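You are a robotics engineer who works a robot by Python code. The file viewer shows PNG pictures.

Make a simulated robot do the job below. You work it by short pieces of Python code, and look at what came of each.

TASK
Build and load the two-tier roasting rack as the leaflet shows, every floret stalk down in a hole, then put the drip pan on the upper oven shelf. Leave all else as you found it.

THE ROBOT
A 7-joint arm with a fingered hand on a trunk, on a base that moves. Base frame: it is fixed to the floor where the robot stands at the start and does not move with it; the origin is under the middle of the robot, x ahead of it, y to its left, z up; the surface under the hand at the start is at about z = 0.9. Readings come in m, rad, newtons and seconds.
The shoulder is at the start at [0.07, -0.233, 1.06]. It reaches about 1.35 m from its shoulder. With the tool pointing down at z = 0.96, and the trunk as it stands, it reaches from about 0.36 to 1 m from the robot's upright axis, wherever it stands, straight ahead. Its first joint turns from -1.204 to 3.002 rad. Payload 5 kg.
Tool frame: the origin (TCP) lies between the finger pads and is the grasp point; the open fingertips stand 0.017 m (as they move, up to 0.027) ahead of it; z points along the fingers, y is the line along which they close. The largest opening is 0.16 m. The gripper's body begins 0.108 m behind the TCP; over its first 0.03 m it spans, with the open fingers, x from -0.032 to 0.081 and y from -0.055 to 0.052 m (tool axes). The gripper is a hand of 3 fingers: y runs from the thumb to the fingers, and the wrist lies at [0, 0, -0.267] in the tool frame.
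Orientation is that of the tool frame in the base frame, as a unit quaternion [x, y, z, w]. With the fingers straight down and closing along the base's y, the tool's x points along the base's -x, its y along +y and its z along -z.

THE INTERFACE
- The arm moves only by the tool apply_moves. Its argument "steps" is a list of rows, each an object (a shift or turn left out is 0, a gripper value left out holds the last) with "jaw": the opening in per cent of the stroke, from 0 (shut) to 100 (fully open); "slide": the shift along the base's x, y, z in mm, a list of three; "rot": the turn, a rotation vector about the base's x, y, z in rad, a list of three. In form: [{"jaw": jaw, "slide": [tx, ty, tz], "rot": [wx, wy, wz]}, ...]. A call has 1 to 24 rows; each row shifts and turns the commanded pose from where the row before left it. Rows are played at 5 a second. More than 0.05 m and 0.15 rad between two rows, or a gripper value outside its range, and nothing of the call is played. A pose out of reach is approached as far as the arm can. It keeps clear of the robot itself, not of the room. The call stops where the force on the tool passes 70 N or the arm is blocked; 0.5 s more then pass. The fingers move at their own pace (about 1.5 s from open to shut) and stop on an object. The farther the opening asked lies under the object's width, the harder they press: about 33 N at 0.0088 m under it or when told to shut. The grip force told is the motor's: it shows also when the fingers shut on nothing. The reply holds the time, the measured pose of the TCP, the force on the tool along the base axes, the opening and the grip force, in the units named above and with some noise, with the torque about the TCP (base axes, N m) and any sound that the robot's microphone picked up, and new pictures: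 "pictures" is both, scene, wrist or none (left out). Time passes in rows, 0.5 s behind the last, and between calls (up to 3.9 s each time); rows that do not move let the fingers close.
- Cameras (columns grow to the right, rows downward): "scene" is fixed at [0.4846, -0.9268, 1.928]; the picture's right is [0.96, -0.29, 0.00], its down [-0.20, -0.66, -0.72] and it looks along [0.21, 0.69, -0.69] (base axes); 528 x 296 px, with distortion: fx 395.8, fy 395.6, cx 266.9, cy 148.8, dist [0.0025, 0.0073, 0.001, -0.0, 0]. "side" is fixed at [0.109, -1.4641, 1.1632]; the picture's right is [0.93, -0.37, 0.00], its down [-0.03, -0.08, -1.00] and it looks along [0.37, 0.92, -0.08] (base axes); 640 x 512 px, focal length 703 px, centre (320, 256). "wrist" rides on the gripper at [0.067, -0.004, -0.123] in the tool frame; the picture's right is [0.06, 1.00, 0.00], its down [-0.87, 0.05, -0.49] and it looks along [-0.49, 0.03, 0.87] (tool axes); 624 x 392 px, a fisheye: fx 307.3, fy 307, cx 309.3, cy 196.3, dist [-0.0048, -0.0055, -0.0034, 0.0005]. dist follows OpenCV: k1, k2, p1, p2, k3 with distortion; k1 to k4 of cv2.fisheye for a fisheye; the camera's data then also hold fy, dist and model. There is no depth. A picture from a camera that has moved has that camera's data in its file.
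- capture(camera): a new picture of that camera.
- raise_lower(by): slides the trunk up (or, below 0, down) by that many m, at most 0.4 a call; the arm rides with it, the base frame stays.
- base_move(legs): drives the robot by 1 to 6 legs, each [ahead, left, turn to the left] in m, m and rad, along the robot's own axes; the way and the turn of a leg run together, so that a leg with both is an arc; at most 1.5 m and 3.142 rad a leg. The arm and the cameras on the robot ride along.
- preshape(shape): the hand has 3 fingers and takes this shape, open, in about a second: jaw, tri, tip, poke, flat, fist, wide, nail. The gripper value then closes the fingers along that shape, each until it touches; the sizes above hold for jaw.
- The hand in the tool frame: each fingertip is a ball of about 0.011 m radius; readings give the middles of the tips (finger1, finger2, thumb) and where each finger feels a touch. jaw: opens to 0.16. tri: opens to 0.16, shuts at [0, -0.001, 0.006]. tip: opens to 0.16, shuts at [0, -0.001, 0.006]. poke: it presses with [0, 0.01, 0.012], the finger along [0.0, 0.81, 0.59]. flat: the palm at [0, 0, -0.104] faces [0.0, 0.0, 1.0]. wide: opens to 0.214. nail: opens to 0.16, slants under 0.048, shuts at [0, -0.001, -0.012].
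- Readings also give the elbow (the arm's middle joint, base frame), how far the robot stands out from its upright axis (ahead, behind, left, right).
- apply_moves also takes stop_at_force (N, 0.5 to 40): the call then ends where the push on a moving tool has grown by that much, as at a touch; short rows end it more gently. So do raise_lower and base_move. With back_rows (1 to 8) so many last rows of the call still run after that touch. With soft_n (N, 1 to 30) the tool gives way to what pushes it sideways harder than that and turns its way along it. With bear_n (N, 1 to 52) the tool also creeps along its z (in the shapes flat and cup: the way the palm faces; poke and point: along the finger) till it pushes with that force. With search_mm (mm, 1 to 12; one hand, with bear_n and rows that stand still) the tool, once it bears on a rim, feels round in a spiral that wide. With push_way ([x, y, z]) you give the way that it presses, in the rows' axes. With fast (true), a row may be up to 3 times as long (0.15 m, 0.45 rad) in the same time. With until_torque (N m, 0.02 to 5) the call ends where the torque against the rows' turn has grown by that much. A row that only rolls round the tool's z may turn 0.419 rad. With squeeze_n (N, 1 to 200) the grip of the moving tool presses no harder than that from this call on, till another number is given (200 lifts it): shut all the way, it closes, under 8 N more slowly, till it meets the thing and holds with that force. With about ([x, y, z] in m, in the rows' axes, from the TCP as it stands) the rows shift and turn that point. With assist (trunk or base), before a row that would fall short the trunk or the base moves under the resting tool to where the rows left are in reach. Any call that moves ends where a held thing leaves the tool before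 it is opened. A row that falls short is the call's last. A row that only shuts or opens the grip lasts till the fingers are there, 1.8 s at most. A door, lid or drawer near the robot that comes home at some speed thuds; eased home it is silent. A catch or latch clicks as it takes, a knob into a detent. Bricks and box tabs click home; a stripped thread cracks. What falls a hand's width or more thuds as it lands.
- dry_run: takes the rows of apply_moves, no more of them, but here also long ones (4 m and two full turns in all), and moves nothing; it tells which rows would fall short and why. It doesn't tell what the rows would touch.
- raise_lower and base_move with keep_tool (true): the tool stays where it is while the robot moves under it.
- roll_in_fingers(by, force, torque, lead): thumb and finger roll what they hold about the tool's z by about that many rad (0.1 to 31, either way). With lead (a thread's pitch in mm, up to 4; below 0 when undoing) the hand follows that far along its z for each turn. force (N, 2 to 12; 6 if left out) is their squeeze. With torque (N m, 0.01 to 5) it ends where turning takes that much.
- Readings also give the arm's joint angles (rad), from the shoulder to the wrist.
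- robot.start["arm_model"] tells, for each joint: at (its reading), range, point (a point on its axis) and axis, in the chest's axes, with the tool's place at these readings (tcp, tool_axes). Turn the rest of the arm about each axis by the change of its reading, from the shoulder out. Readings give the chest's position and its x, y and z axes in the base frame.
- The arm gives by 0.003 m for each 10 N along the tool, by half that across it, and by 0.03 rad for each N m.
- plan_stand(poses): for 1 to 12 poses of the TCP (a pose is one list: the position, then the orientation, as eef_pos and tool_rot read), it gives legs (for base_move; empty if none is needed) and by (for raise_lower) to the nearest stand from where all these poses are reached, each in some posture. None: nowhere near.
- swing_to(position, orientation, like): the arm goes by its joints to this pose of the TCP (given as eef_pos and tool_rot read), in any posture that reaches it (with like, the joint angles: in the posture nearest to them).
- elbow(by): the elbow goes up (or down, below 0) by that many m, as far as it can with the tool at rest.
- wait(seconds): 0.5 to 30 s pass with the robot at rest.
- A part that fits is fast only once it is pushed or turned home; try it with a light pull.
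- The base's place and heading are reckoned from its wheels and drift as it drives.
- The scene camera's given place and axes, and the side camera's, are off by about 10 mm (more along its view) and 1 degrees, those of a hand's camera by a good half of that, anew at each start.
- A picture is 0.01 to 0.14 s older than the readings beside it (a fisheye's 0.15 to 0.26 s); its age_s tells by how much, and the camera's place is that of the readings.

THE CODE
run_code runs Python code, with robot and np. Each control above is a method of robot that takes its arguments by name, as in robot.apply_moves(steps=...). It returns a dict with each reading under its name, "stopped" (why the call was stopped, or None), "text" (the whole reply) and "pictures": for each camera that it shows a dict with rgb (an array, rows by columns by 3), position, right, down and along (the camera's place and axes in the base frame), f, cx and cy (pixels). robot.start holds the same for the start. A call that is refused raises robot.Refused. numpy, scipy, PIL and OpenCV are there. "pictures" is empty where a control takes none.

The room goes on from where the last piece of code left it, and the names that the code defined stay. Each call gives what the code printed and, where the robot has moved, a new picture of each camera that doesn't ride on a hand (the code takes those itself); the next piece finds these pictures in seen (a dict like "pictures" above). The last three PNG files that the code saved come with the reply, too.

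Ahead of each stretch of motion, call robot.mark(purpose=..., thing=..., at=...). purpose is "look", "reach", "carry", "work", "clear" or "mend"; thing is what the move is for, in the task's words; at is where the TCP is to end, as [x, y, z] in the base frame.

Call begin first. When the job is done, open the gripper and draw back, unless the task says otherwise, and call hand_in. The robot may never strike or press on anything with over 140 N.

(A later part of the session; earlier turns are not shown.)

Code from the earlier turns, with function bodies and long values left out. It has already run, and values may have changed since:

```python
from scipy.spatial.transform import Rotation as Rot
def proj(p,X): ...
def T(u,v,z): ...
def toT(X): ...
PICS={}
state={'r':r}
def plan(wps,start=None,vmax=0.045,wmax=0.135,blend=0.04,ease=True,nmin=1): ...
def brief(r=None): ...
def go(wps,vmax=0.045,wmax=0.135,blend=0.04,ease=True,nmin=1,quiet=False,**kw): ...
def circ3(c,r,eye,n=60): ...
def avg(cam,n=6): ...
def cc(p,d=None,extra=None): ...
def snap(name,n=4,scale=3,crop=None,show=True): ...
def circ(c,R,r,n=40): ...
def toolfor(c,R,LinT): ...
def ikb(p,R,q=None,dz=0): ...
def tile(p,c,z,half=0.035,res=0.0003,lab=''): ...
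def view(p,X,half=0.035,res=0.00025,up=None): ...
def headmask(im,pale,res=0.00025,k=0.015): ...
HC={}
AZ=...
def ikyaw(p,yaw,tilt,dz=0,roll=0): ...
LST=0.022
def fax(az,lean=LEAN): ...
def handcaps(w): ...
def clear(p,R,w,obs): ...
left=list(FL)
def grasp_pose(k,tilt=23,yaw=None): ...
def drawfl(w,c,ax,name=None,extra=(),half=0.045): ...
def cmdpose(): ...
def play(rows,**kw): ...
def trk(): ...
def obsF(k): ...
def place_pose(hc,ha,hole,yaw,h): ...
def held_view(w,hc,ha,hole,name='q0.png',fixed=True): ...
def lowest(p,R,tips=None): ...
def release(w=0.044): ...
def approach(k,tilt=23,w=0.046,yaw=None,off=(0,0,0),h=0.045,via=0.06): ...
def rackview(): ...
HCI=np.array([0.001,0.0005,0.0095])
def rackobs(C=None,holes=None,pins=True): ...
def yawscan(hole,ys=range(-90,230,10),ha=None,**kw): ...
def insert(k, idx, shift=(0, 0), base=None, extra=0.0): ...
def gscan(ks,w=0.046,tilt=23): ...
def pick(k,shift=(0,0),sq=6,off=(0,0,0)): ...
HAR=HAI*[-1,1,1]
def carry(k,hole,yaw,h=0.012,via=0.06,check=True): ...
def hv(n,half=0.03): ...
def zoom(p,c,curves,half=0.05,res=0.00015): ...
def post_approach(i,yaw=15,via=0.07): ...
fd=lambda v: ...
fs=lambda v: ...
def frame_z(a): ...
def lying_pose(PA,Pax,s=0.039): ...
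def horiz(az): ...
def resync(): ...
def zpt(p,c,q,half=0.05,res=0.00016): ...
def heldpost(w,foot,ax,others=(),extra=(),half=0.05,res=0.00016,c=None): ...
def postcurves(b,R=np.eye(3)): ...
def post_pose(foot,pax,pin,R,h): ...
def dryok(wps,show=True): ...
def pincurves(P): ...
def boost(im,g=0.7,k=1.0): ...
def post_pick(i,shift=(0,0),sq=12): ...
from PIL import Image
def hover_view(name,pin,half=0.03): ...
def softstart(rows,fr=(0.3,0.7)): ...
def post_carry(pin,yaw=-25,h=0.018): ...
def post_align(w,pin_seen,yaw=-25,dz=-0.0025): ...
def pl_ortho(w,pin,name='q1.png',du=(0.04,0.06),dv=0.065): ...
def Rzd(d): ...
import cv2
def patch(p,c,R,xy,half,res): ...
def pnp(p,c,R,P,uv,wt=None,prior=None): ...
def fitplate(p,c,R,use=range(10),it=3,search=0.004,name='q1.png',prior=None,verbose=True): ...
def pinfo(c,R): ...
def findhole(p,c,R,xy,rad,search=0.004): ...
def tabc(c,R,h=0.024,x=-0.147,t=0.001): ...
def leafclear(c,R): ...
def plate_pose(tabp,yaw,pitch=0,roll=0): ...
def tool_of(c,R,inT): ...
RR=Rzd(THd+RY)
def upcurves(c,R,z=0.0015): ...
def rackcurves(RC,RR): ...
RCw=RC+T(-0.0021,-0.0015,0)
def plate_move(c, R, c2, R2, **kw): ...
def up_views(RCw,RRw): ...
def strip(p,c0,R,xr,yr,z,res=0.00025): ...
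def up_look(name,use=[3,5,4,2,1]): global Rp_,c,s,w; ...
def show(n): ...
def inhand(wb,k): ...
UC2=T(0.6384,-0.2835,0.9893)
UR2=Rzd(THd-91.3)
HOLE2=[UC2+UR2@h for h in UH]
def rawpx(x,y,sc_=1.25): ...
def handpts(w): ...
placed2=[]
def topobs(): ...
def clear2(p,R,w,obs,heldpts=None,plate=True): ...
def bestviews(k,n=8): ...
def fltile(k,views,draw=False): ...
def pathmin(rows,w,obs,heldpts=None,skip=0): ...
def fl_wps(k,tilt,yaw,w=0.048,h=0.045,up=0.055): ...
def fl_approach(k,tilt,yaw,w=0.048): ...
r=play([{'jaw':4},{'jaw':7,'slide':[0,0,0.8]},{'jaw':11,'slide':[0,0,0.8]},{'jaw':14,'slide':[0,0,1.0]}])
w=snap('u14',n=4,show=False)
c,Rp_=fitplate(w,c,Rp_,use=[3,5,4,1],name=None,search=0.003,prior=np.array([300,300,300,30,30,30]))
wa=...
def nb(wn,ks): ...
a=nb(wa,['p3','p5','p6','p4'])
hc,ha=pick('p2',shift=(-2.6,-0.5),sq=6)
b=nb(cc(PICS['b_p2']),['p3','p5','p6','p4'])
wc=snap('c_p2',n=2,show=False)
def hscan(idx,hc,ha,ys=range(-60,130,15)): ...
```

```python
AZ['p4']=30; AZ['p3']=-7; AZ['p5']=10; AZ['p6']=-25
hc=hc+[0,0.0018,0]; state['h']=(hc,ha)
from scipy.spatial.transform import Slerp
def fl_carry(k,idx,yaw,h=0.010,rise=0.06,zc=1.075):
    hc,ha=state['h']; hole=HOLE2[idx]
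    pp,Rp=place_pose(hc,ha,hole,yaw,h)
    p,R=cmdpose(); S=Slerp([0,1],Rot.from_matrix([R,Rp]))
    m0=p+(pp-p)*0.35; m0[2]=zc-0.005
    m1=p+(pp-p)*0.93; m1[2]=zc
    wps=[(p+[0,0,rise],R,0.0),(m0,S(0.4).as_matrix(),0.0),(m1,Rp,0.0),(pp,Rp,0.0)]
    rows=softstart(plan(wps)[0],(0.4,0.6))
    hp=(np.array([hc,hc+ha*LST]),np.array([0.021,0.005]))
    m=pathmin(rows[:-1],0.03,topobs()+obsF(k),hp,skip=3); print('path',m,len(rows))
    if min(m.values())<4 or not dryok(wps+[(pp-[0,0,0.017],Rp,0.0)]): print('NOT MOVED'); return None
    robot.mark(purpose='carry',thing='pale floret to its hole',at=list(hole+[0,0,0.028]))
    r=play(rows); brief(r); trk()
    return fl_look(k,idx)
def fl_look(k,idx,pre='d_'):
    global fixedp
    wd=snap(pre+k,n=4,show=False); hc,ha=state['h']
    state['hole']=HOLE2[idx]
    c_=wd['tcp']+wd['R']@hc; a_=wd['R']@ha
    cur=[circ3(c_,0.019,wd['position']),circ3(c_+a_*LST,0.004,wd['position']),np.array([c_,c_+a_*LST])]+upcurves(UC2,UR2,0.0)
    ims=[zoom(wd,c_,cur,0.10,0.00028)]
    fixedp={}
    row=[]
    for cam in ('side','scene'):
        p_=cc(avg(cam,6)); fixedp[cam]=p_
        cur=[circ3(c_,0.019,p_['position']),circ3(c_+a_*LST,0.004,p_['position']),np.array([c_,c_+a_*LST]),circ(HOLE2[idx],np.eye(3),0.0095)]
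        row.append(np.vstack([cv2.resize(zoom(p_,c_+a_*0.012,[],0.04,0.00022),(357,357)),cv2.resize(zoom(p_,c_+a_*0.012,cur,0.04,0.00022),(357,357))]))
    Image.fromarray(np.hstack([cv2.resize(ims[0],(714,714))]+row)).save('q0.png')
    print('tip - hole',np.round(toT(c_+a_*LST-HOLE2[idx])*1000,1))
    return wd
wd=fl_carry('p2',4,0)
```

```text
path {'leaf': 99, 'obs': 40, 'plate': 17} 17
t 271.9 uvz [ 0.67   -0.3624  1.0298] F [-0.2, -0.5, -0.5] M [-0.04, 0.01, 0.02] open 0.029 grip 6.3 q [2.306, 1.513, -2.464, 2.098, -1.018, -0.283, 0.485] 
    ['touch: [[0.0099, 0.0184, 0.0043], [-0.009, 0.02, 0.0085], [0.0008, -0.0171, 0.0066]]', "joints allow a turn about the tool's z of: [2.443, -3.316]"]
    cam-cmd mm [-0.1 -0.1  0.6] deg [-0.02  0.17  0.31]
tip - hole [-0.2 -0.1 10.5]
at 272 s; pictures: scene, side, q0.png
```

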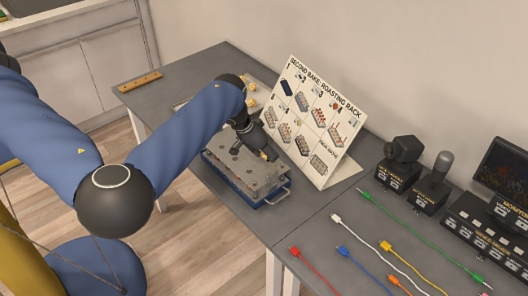

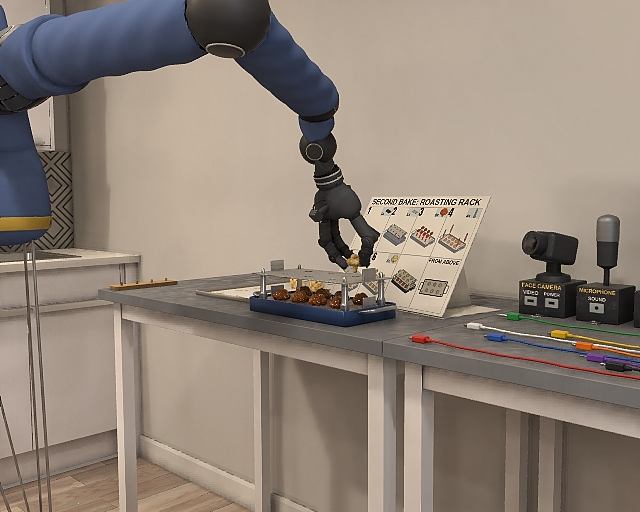

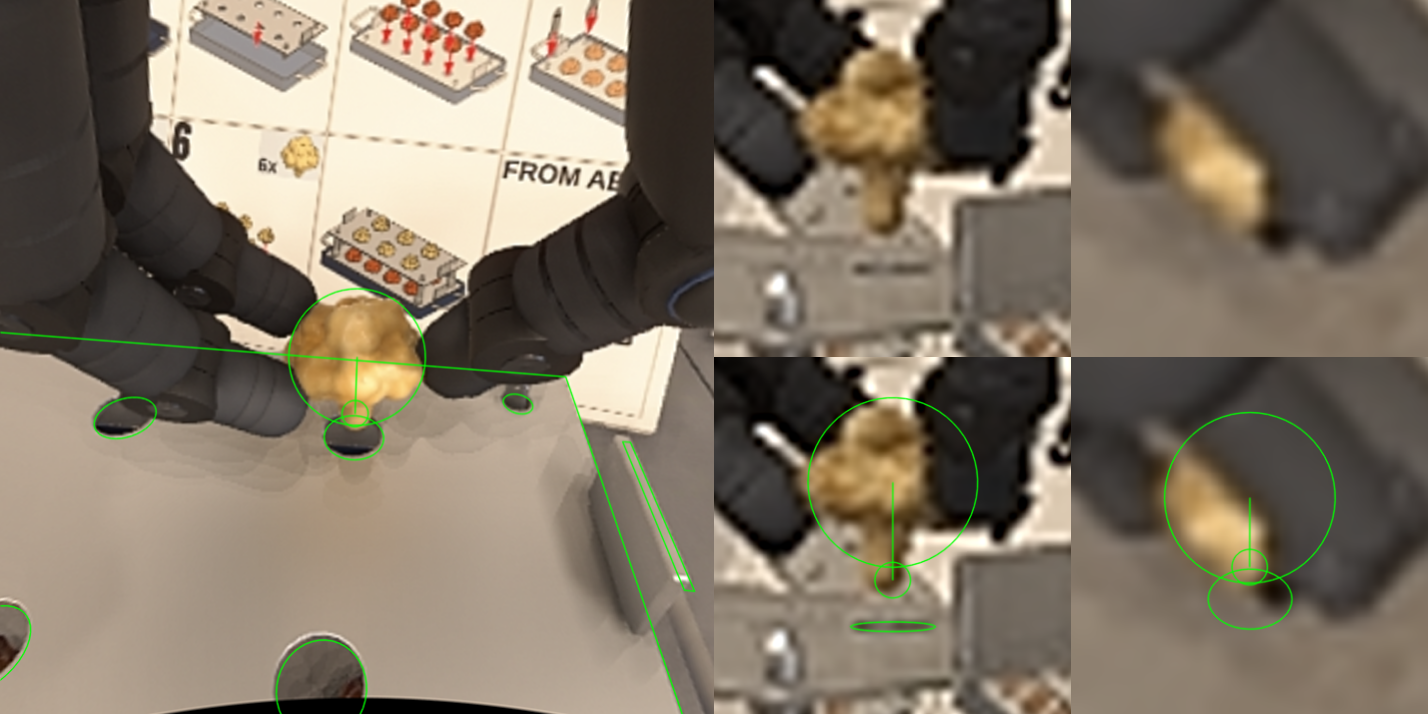

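```python
def fl_insert(k,idx,shift=(0,0),extra=-0.001):
    im=insert(k,idx,shift=shift,extra=extra)
    if k not in left: placed2.append(idx)
    if im is not None:
        s_=cc(avg('side',6))
        z=zoom(s_,HOLE2[idx]+[0,0,0.005],[],0.045,0.00015)
        Image.fromarray(np.hstack([im,cv2.resize(z,(im.shape[0],im.shape[0]))])).save('q0.png')
fl_insert('p2',4,shift=(-2.5,0))
```

```text
t 273.4 uvz [ 0.6716 -0.3602  1.0165] F [-1.3, -0.1, 3.2] M [0.05, 0.11, 0.04] open 0.0279 grip 5.4 q [2.255, 1.51, -2.436, 2.089, -0.995, -0.286, 0.478] STOP:stopped in row 3: the force on the tool changed by as much as was asked; the commanded pose now lies on the row's line, as far along as the tool got
    ['touch: [[0.0146, 0.0202, 0.0124], [-0.009, 0.019, 0.0091], [0.0006, -0.0161, 0.0075]]', "joints allow a turn about the tool's z of: [2.443, -3.316]", "stopped in row 3: the force on the tool changed by as much as was asked; the commanded pose now lies on the row's line, as far along as the tool got"]
went 12.6 of 13.3
at 275 s; pictures: scene, side, q0.png
```

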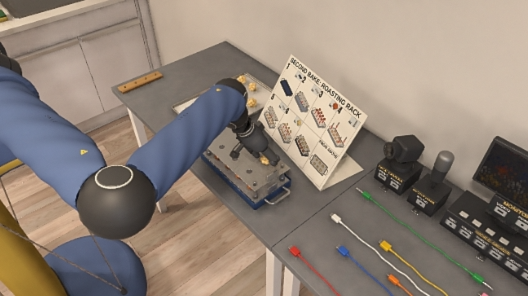

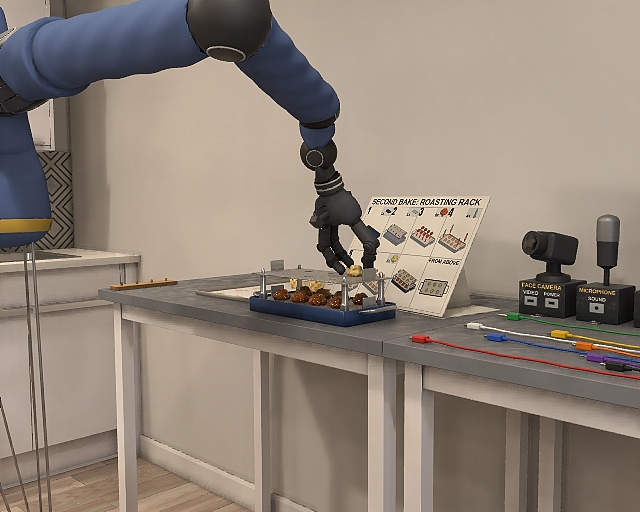

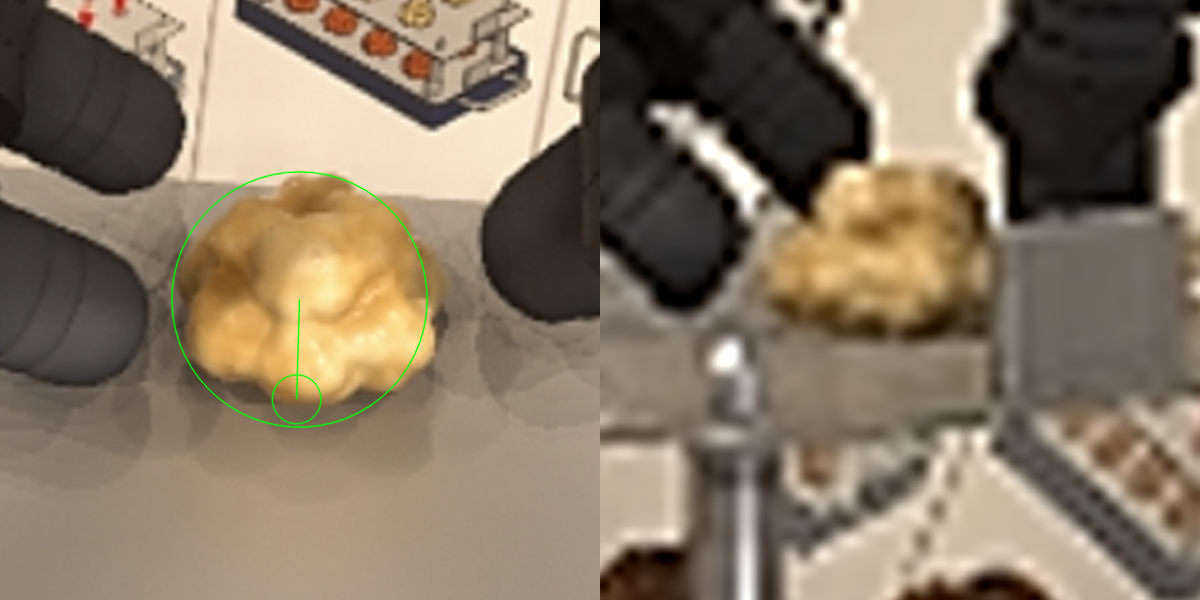

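```python
for k in left:
    out=[]
    for tilt,yaw in [(-23,AZ[k]),(-23,AZ[k]+12),(-23,AZ[k]-12),(23,(AZ[k]-180+92)%360-92)]:
        pg,Rg,_=grasp_pose(k,tilt,yaw)
        d=clear2(pg,Rg,0.048,obsF(k),plate=False)
        out.append((tilt,yaw,round(d['leaf']*1000),round(d['obs']*1000)))
    print(k,out)
wa=fl_approach('p3',-23,-7)
Image.fromarray(nb(wa,['p5','p6','p4','p1'])).save('q1.png')
```

```text
p1 [(-23, 133, -4, 0), (-23, 145, 17, -2), (-23, 121, -7, 0), (23, -47, 23, -8)]
p3 [(-23, -7, 107, 14), (-23, 5, 101, 10), (-23, -19, 116, 18), (23, 173, 105, 6)]
p4 [(-23, 30, 22, 6), (-23, 42, 32, -3), (-23, 18, 18, 4), (23, 210, 12, -1)]
p5 [(-23, 10, 186, 1), (-23, 22, 185, 2), (-23, -2, 186, 3), (23, 190, 179, -7)]
p6 [(-23, -25, 126, -12), (-23, -13, 120, -10), (-23, -37, 134, -6), (23, 155, 123, 3)]
path {'leaf': 72, 'obs': 36, 'plate': 57} 14 grasp {'leaf': 107, 'obs': 14}
t 278.1 uvz [0.8947 0.0638 0.975 ] F [0.5, 0.8, 0.4] M [0.01, 0.01, -0.02] open 0.0458 grip 0.0 q [1.751, 0.525, -2.066, 1.749, -1.047, -0.314, 1.307] 
    ["joints allow a turn about the tool's z of: [1.745, -4.363]"]
    err mm [-0.4  0.2 -0.5] deg [-0.11 -0.11  0.06] rows 14
    cam-cmd mm [-0.   0.1 -0.9] deg [-0.17 -0.06  0.03]
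at 278 s; pictures: scene, side, q0.png, q1.png
```

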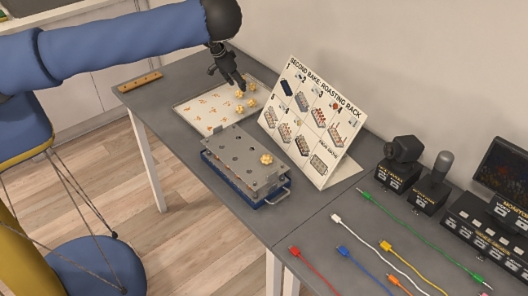

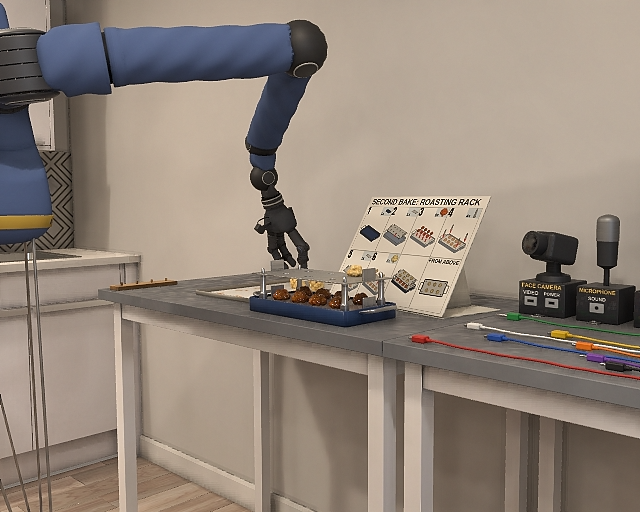

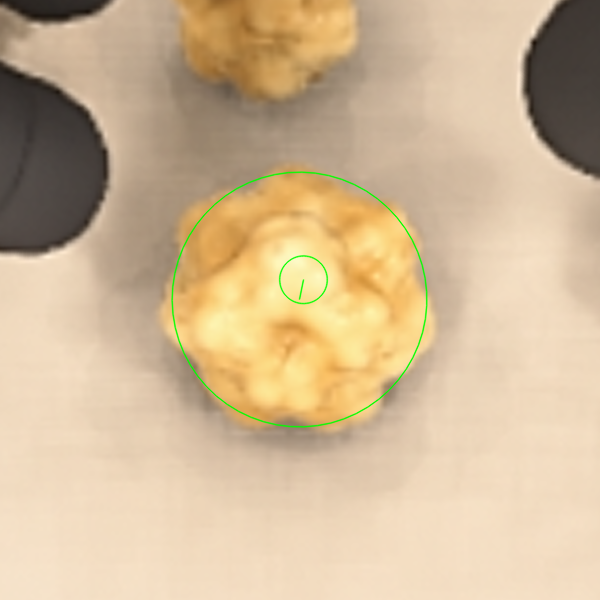

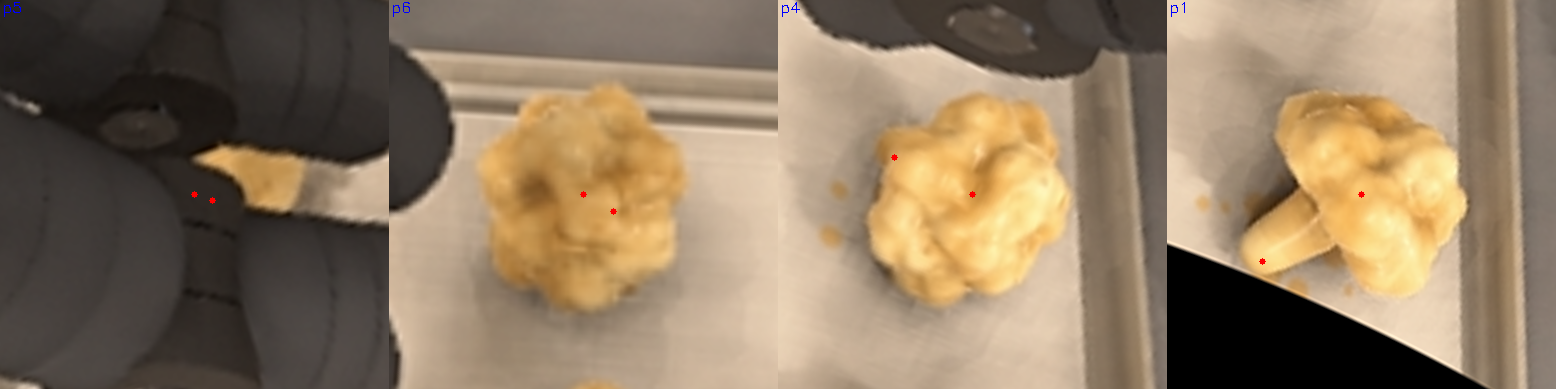

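```python
AZ['p1']=128
hc,ha=pick('p3',shift=(-0.3,0.2),sq=6)
wc=snap('c_p3',n=2,show=False)
drawfl(wc,wc['tcp']+wc['R']@hc,wc['R']@ha,name='q0.png')
print(hscan(2,hc,ha))
```

```text
t 280.6 uvz [0.8954 0.0622 0.9302] F [0.0, 0.0, 0.1] M [-0.02, 0.02, 0.02] open 0.0282 grip 4.6 q [1.689, 0.52, -2.075, 1.719, -1.007, -0.356, 1.281] 
    ['mean force: [-0.2, 0.08, 0.16]', 'touch: [[0.0101, 0.015, 0.0088], [-0.0117, 0.018, 0.0057], [-0.0002, -0.0179, 0.0087]]', "joints allow a turn about the tool's z of: [1.92, -4.363]"]
[-0.0011  0.0005  0.0089] [-0.4042 -0.0002  0.9147]
[(-60, 28, 115, 0.19), (-45, 19, 120, 0.17), (-30, 12, 126, 0.14), (-15, 10, 126, 0.13), (0, 10, 125, 0.1), (15, 12, 127, 0.08), (30, 18, 131, 0.07), (45, 26, 126, 0.07), (60, 35, 124, 0.08), (75, 44, 127, 0.09), (90, 39, 131, 0.12), (105, 30, 134, 0.12), (120, 22, 138, 0.14)]
at 281 s; pictures: scene, side, q0.png
```

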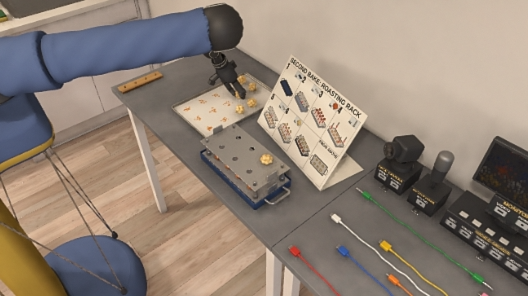

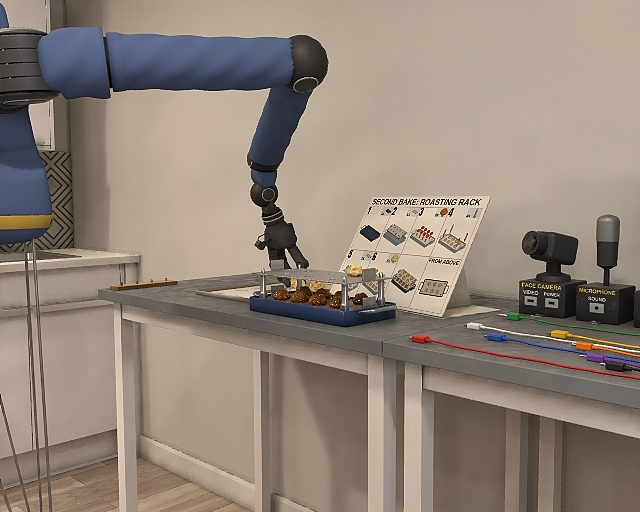

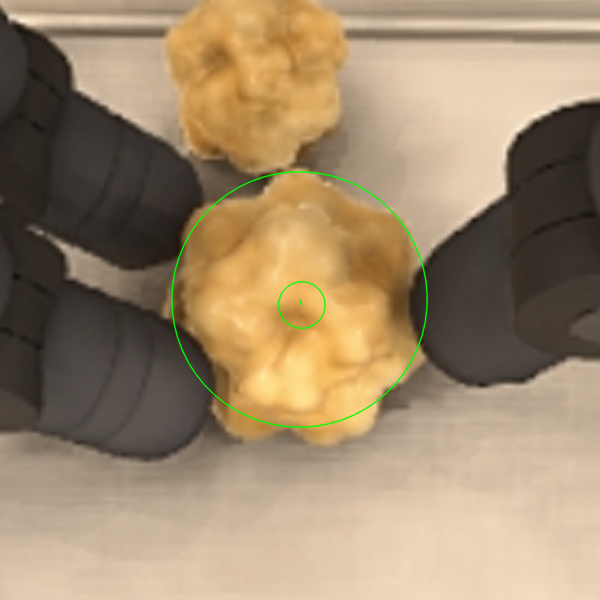

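```python
hc=hc+[0.001,0.0006,0]; state['h']=(hc,ha)
wd=fl_carry('p3',2,30)
```

```text
path {'leaf': 91, 'obs': 41, 'plate': 18} 14
t 283.9 uvz [ 0.6766 -0.2848  1.0287] F [-0.2, 0.5, -0.3] M [-0.01, 0.01, 0.0] open 0.0281 grip 6.0 q [2.049, 0.771, -2.477, 1.726, -1.389, 0.36, 0.218] 
    ['touch: [[0.0085, 0.0143, 0.008], [-0.0134, 0.019, 0.006], [0.0005, -0.0181, 0.0088]]', "joints allow a turn about the tool's z of: [2.793, -3.142]"]
    cam-cmd mm [-0.6 -0.1 -0.4] deg [ 0.04 -0.26  0.25]
tip - hole [-0.4 -0.1  9.6]
at 284 s; pictures: scene, side, q0.png
```

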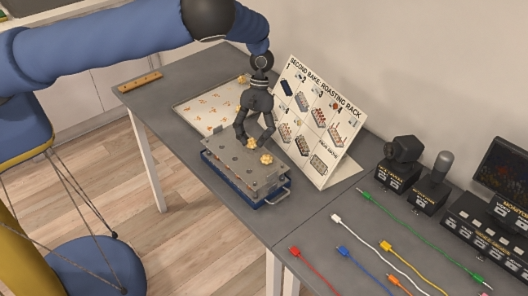

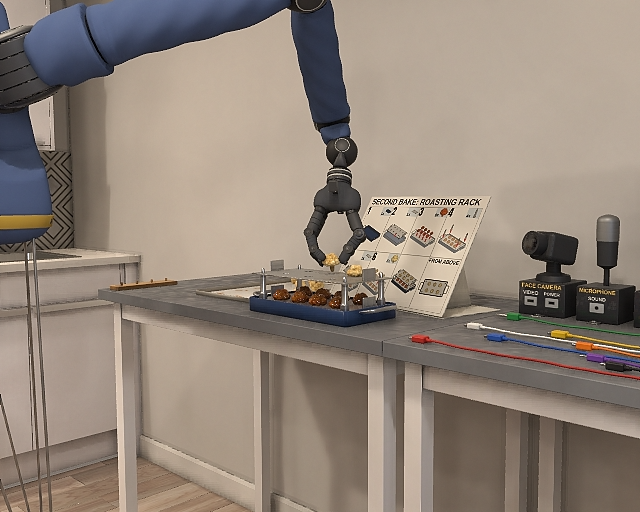

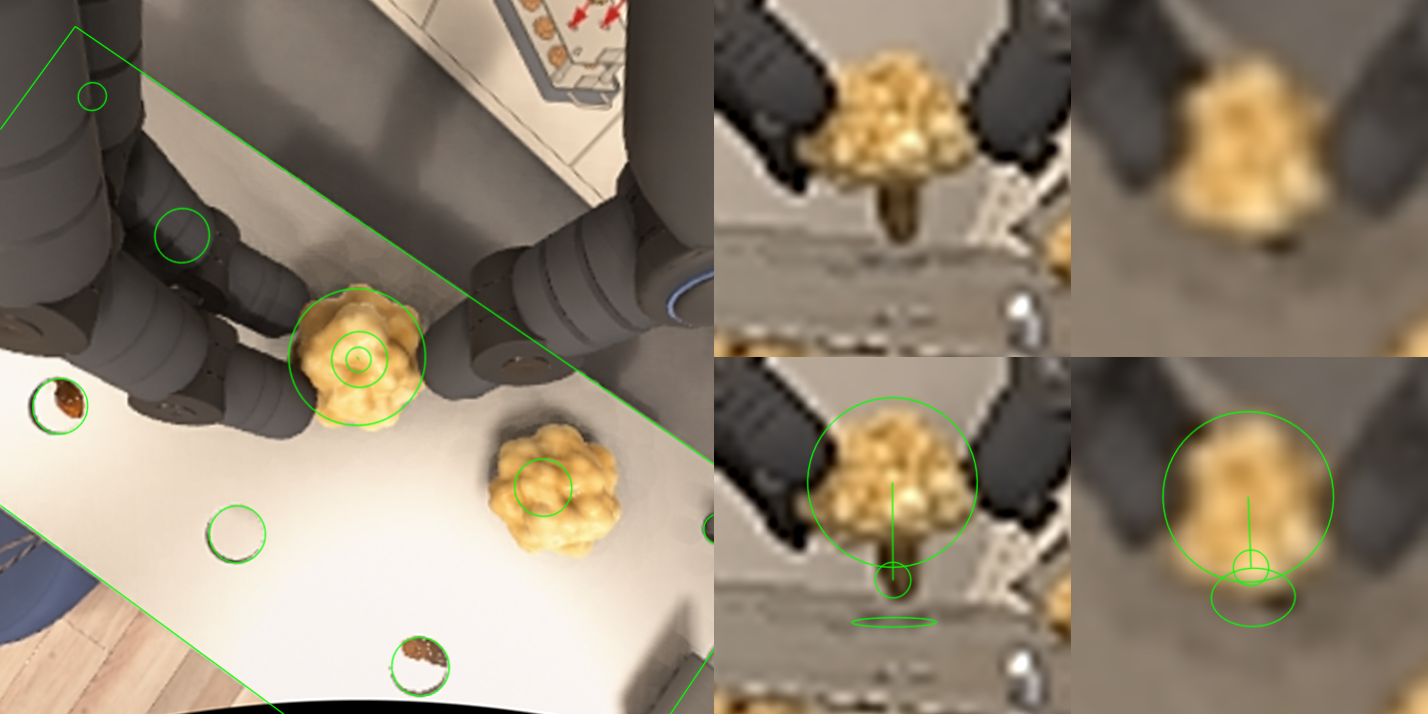

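```python
fl_insert('p3',2,shift=(0,1.7),extra=-0.0025)
import shutil; shutil.copy('q0.png','q2.png')
im=Image.open('q0.png'); im.save('q2.png')
if 'p3' not in left:
    wa=fl_approach('p4',-23,27)
    Image.fromarray(nb(wa,['p5','p6','p1'])).save('q1.png')
```

```text
t 284.8 uvz [ 0.676  -0.2833  1.0185] F [0.0, 0.1, 0.0] M [0.02, 0.02, 0.01] open 0.0281 grip 6.3 q [2.033, 0.771, -2.473, 1.723, -1.381, 0.349, 0.225] 
    ['touch: [[0.0088, 0.0154, 0.0077], [-0.0139, 0.0179, 0.0054], [0.0006, -0.0177, 0.0092]]', "joints allow a turn about the tool's z of: [2.793, -3.142]"]
went 11.0 of 10.5
path {'leaf': 18, 'obs': 29, 'plate': 61} 11 grasp {'leaf': 20, 'obs': 5}
t 288.9 uvz [ 0.8983 -0.0223  0.9758] F [-0.3, -0.3, 0.5] M [-0.01, 0.03, 0.0] open 0.0466 grip 0.1 q [1.792, 0.749, -2.15, 1.752, -0.771, -0.12, 0.49] 
    ["joints allow a turn about the tool's z of: [2.618, -3.665]"]
    err mm [ 1.8 -1.4  0.3] deg [-0.18 -0.32  0.11] rows 11
    cam-cmd mm [ 1.4 -0.4  0.1] deg [-0.22 -0.29  0.08]
at 289 s; pictures: scene, side, q2.png, q0.png, q1.png
```

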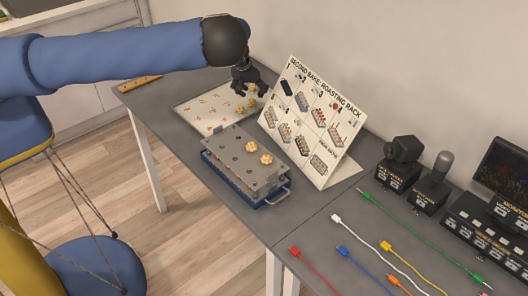

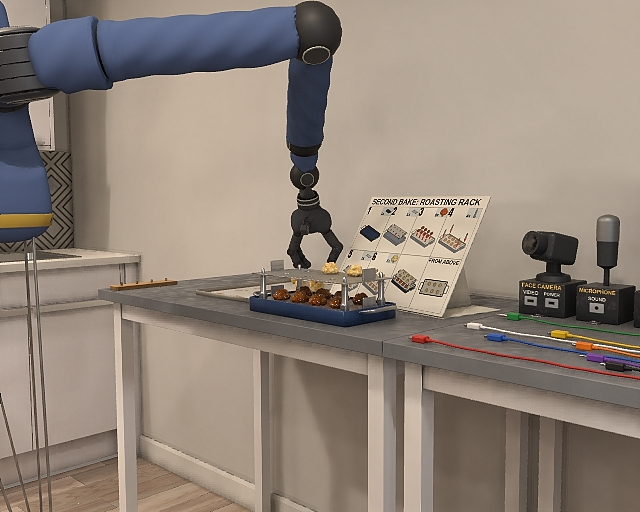

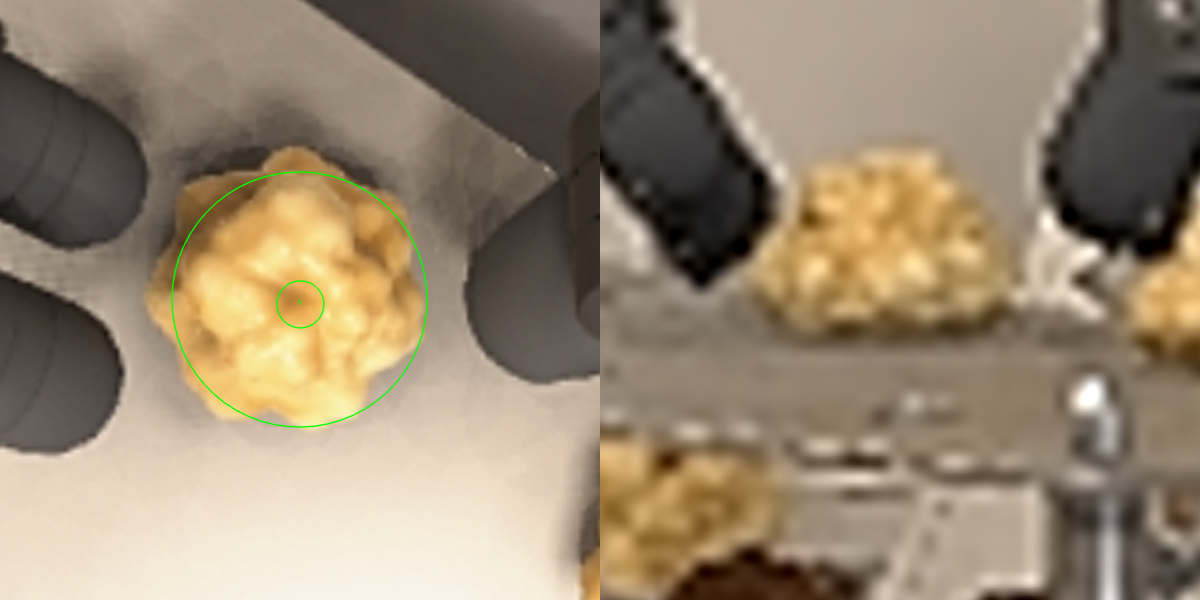

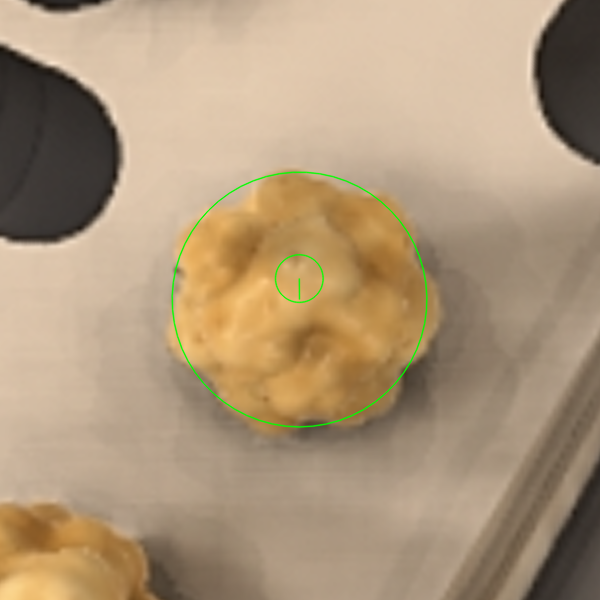

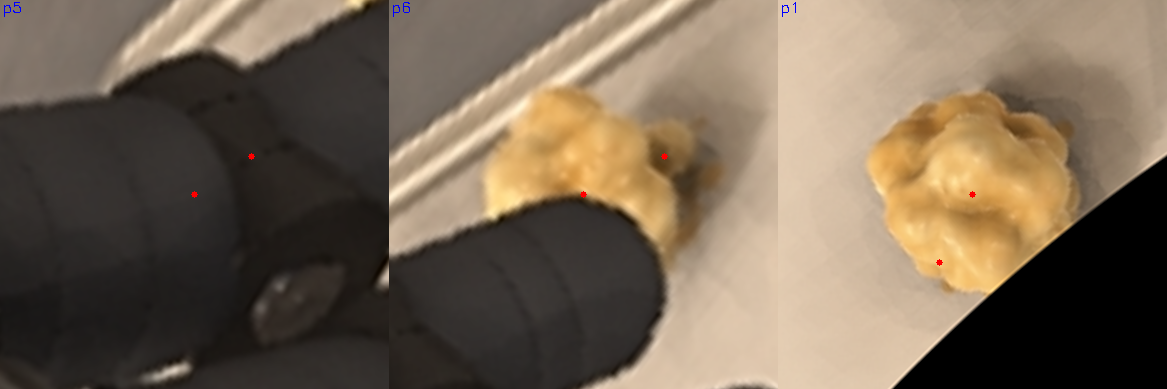

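```python
AZ['p6']=-19
hc,ha=pick('p4',shift=(-0.2,-0.6),sq=6)
wc=snap('c_p4',n=2,show=False)
drawfl(wc,wc['tcp']+wc['R']@hc,wc['R']@ha,name='q1.png')
print(hscan(0,hc,ha,range(0,70,10)))
if state['r']['opening']>0.022:
    hc=hc+[0.0005,0.0005,0.001]; state['h']=(hc,ha)
    wd=fl_carry('p4',0,35)
```

```text
t 291.5 uvz [ 0.8962 -0.0221  0.9308] F [-0.2, 0.0, 0.0] M [0.01, 0.02, 0.0] open 0.0281 grip 4.7 q [1.745, 0.737, -2.173, 1.73, -0.719, -0.147, 0.473] 
    ['mean force: [0.25, 0.1, 0.3]', 'touch: [[0.0078, 0.0179, 0.0076], [-0.0098, 0.021, 0.0056], [0.0, -0.0152, 0.0091]]', "joints allow a turn about the tool's z of: [2.618, -3.491]"]
[-0.0006  0.0005  0.0095] [-0.4026  0.0414  0.9144]
[(0, 3, 137, 0.13), (10, 6, 139, 0.12), (20, 9, 143, 0.11), (30, 4, 144, 0.1), (40, 5, 140, 0.1), (50, 8, 139, 0.1), (60, 12, 138, 0.1)]
path {'leaf': 39, 'obs': 26, 'plate': 18} 12
t 294.4 uvz [ 0.6797 -0.2073  1.0307] F [-0.1, 1.2, -0.6] M [0.03, 0.0, 0.02] open 0.0256 grip 4.4 q [2.044, 0.667, -2.449, 1.819, -1.351, 0.332, 0.333] 
    ['touch: [[0.0075, 0.0175, 0.008], [-0.0088, 0.0206, 0.0056], [0.0, -0.0159, 0.0103]]', "joints allow a turn about the tool's z of: [2.618, -3.316]"]
    cam-cmd mm [-0.5 -0.6 -0.6] deg [-0.14 -0.46 -0.05]
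tip - hole [-0.2 -0.7  9.3]
at 294 s; pictures: scene, side, q1.png, q0.png
```

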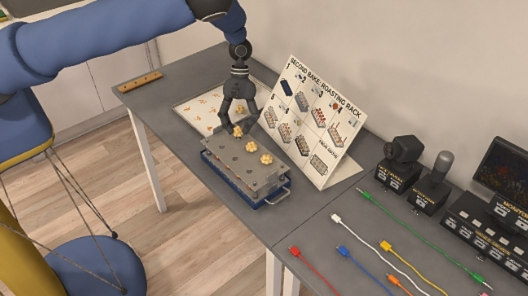

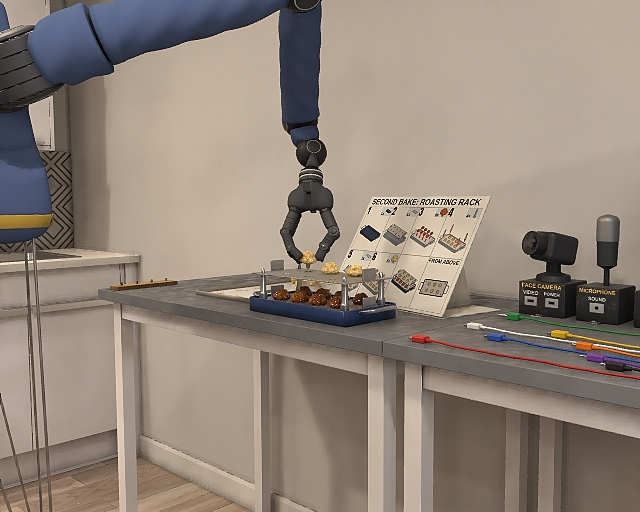

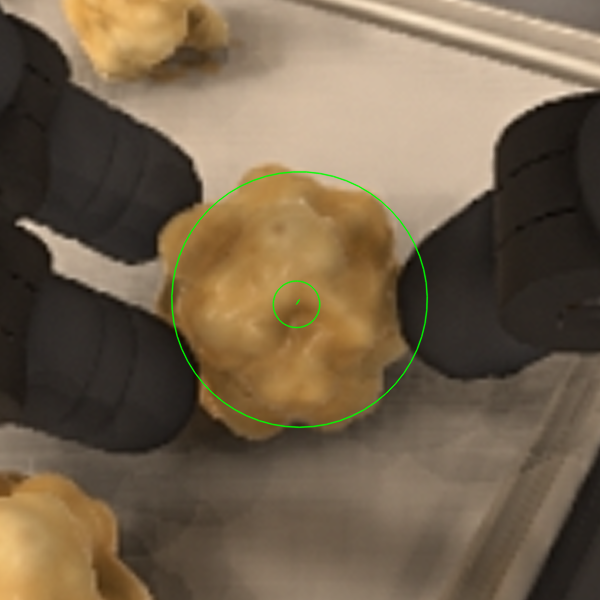

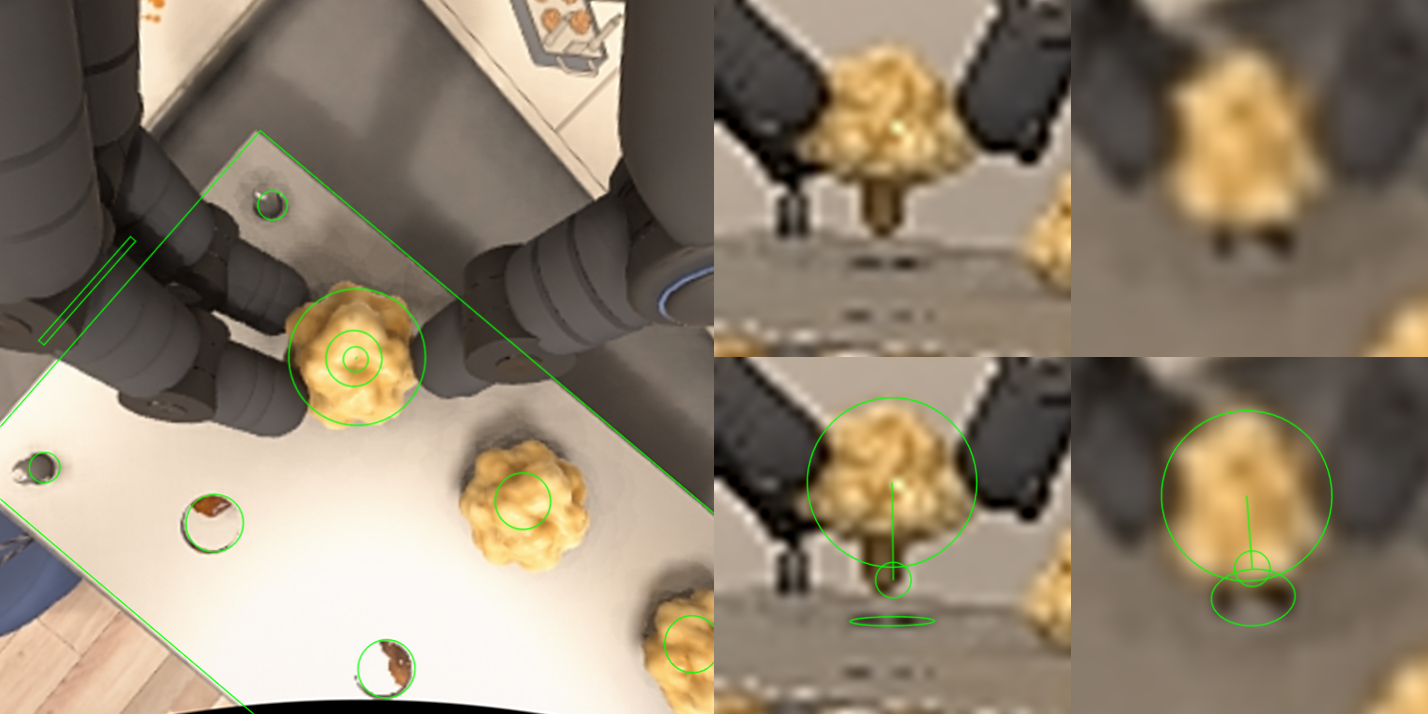

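```python
state['wrel']=0.041
fl_insert('p4',0,shift=(0,-0.6),extra=-0.0025)
for k in left:
    out=[]
    y0=(AZ[k]-180+92)%360-92
    for tilt,yaw in ([(t,y0+d) for t in (23,15) for d in (0,10,20,30)] if k=='p1' else [(-23,AZ[k]+d) for d in (-10,0,10,20)]):
        pg,Rg,_=grasp_pose(k,tilt,yaw)
        d=clear2(pg,Rg,0.046,obsF(k),plate=False)
        out.append((tilt,yaw,round(d['leaf']*1000),round(d['obs']*1000)))
    print(k,out)
```

```text
t 295.3 uvz [ 0.6801 -0.2076  1.0187] F [-0.7, 0.7, 0.6] M [-0.02, -0.02, 0.05] open 0.0256 grip 3.8 q [2.026, 0.667, -2.449, 1.813, -1.342, 0.319, 0.335] 
    ['touch: [[0.008, 0.0187, 0.0078], [-0.0094, 0.0211, 0.0052], [0.0, -0.0164, 0.0099]]', "joints allow a turn about the tool's z of: [2.618, -3.316]"]
went 12.2 of 10.9
p1 [(23, -52, 24, 12), (23, -42, 20, 8), (23, -32, 21, 6), (23, -22, 29, 4), (15, -52, 45, 12), (15, -42, 42, 9), (15, -32, 40, 6), (15, -22, 44, 4)]
p5 [(-23, 0, 186, 4), (-23, 10, 186, 2), (-23, 20, 187, 2), (-23, 30, 176, 5)]
p6 [(-23, -29, 128, -10), (-23, -19, 123, -11), (-23, -9, 119, -8), (-23, 1, 118, 0)]
at 297 s; pictures: scene, side, q0.png
```

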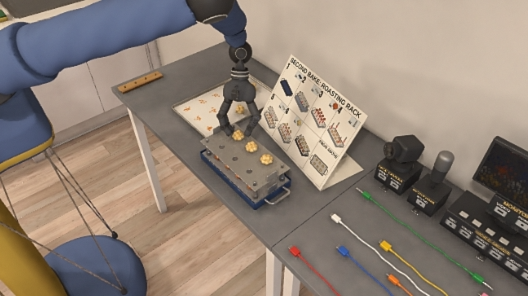

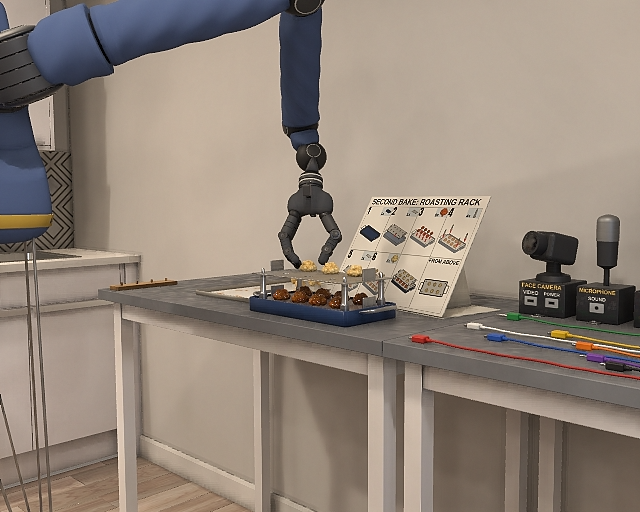

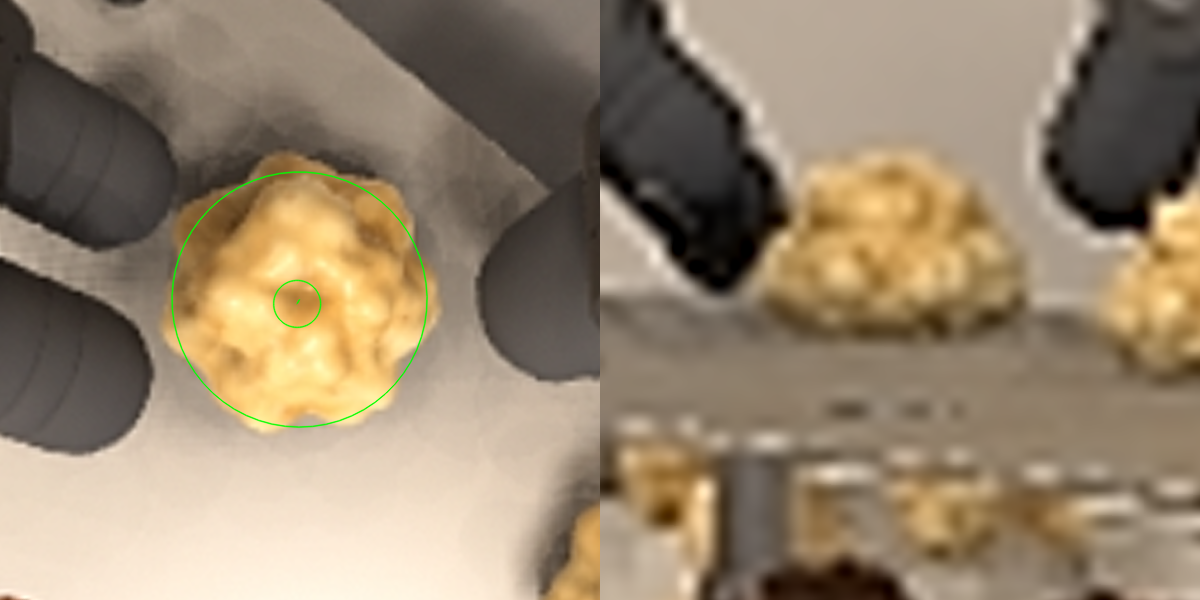

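```python
for i in (5,3,1): print(i,hscan(i,HCI,HAR,range(-45,91,15)))
wa=fl_approach('p5',-23,8,w=0.046)
Image.fromarray(nb(wa,['p6','p5'])).save('q1.png')
```

```text
5 [(-45, 1, 169, 0.09), (-30, 12, 174, 0.07), (-15, 14, 174, 0.07), (0, 18, 173, 0.05), (15, 22, 175, 0.03), (30, 24, 179, 0.02), (45, 15, 175, 0.02), (60, 9, 174, 0.03), (75, 7, 177, 0.04), (90, 7, 182, 0.06)]
3 [(-45, 1, 180, 0.14), (-30, 13, 185, 0.12), (-15, 19, 185, 0.11), (0, 25, 184, 0.1), (15, 34, 187, 0.08), (30, 24, 191, 0.06), (45, 15, 186, 0.06), (60, 9, 185, 0.06), (75, 7, 188, 0.06), (90, 7, 193, 0.08)]
1 [(-45, 1, 191, 0.19), (-30, 13, 196, 0.17), (-15, 14, 196, 0.16), (0, 6, 195, 0.15), (15, 4, 198, 0.13), (30, 9, 202, 0.11), (45, 4, 197, 0.1), (60, 8, 196, 0.09), (75, 7, 199, 0.09), (90, 7, 204, 0.1)]
path {'leaf': 96, 'obs': 29, 'plate': 59} 14 grasp {'leaf': 186, 'obs': 2}
t 300.1 uvz [0.9684 0.1371 0.975 ] F [1.0, -0.4, 0.4] M [-0.02, -0.04, 0.02] open 0.0454 grip 0.1 q [1.763, 0.387, -2.136, 1.546, -0.874, -0.164, 1.018] 
    ["joints allow a turn about the tool's z of: [2.269, -4.189]"]
    err mm [ 0.3  0.7 -0.5] deg [-0.06 -0.27 -0.23] rows 14
    cam-cmd mm [ 1.3  0.6 -1.2] deg [-0.32 -0.22 -0.18]
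at 300 s; pictures: scene, side, q0.png, q1.png
```

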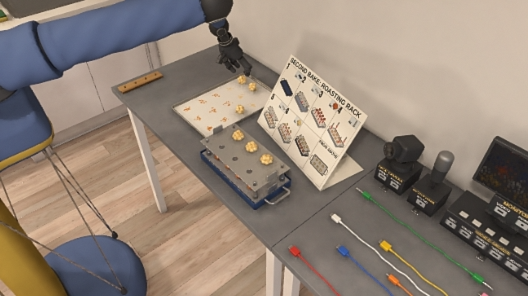

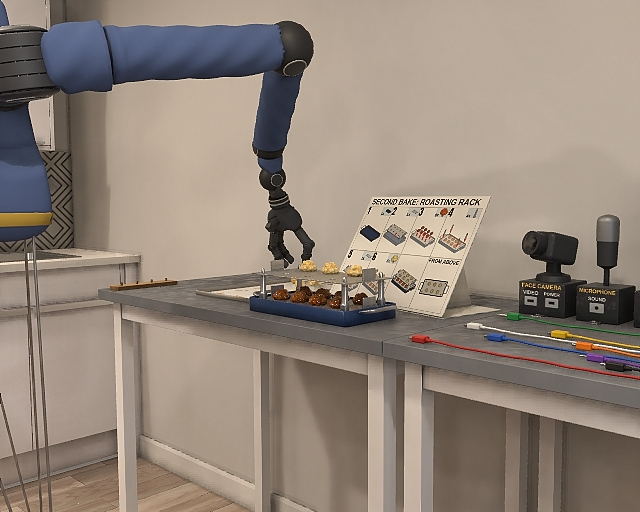

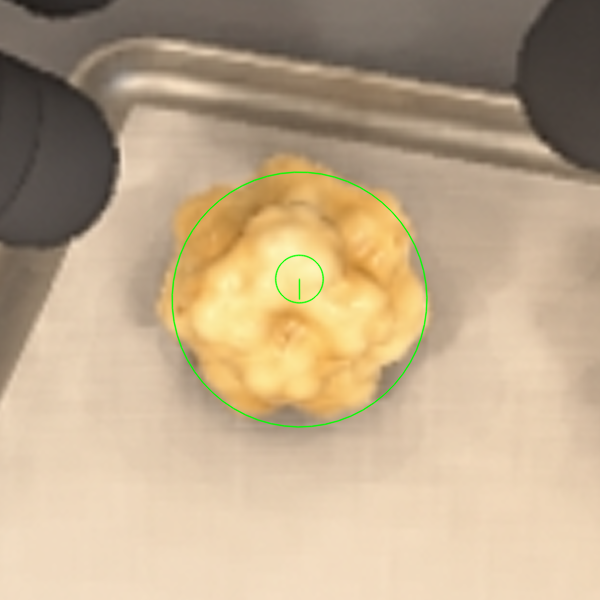

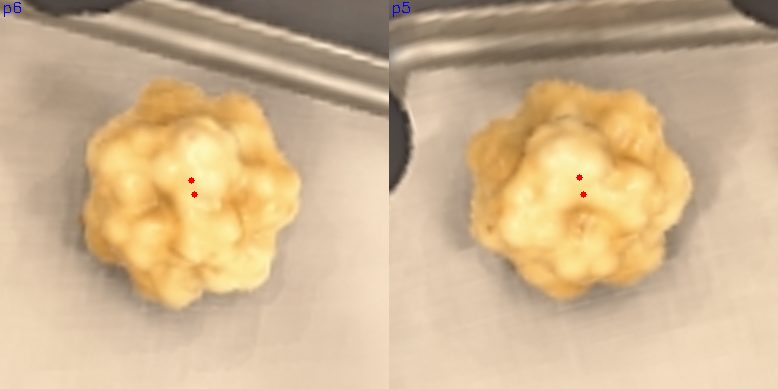

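```python
hc,ha=pick('p5',shift=(1.9,1.2),sq=6)
wc=snap('c_p5',n=2,show=False)
drawfl(wc,wc['tcp']+wc['R']@hc,wc['R']@ha,name='q1.png')
if state['r']['opening']>0.022:
    hc=hc+[0.0005,0.001,0.001]; state['h']=(hc,ha)
    wd=fl_carry('p5',5,20)
```

```text
t 303.0 uvz [0.97   0.1375 0.9303] F [-0.5, 0.5, 0.6] M [-0.05, -0.02, 0.0] open 0.03 grip 4.5 q [1.717, 0.374, -2.159, 1.518, -0.831, -0.188, 1.004] 
    ['mean force: [-0.04, 0.11, 0.24]', 'touch: [[0.0094, 0.0145, 0.0078], [-0.0127, 0.0182, 0.0066], [-0.0006, -0.0181, 0.0091]]', "joints allow a turn about the tool's z of: [2.269, -4.189]"]
[-0.0006  0.0005  0.0097] [-0.4026  0.0307  0.9149]
path {'leaf': 87, 'obs': 23, 'plate': 16} 19
t 307.3 uvz [ 0.6046 -0.3552  1.0325] F [0.3, 0.4, 0.4] M [0.0, 0.01, -0.04] open 0.0294 grip 5.8 q [2.14, 0.953, -2.543, 1.813, -1.431, 0.304, 0.304] 
    ['touch: [[0.0096, 0.0141, 0.0069], [-0.0131, 0.0179, 0.0063], [-0.0009, -0.0182, 0.0094]]', "joints allow a turn about the tool's z of: [2.618, -3.142]"]
    cam-cmd mm [-2.6  1.4  2. ] deg [ 0.18 -0.34  0.14]
tip - hole [-2.4  1.5 12. ]
at 307 s; pictures: scene, side, q1.png, q0.png
```

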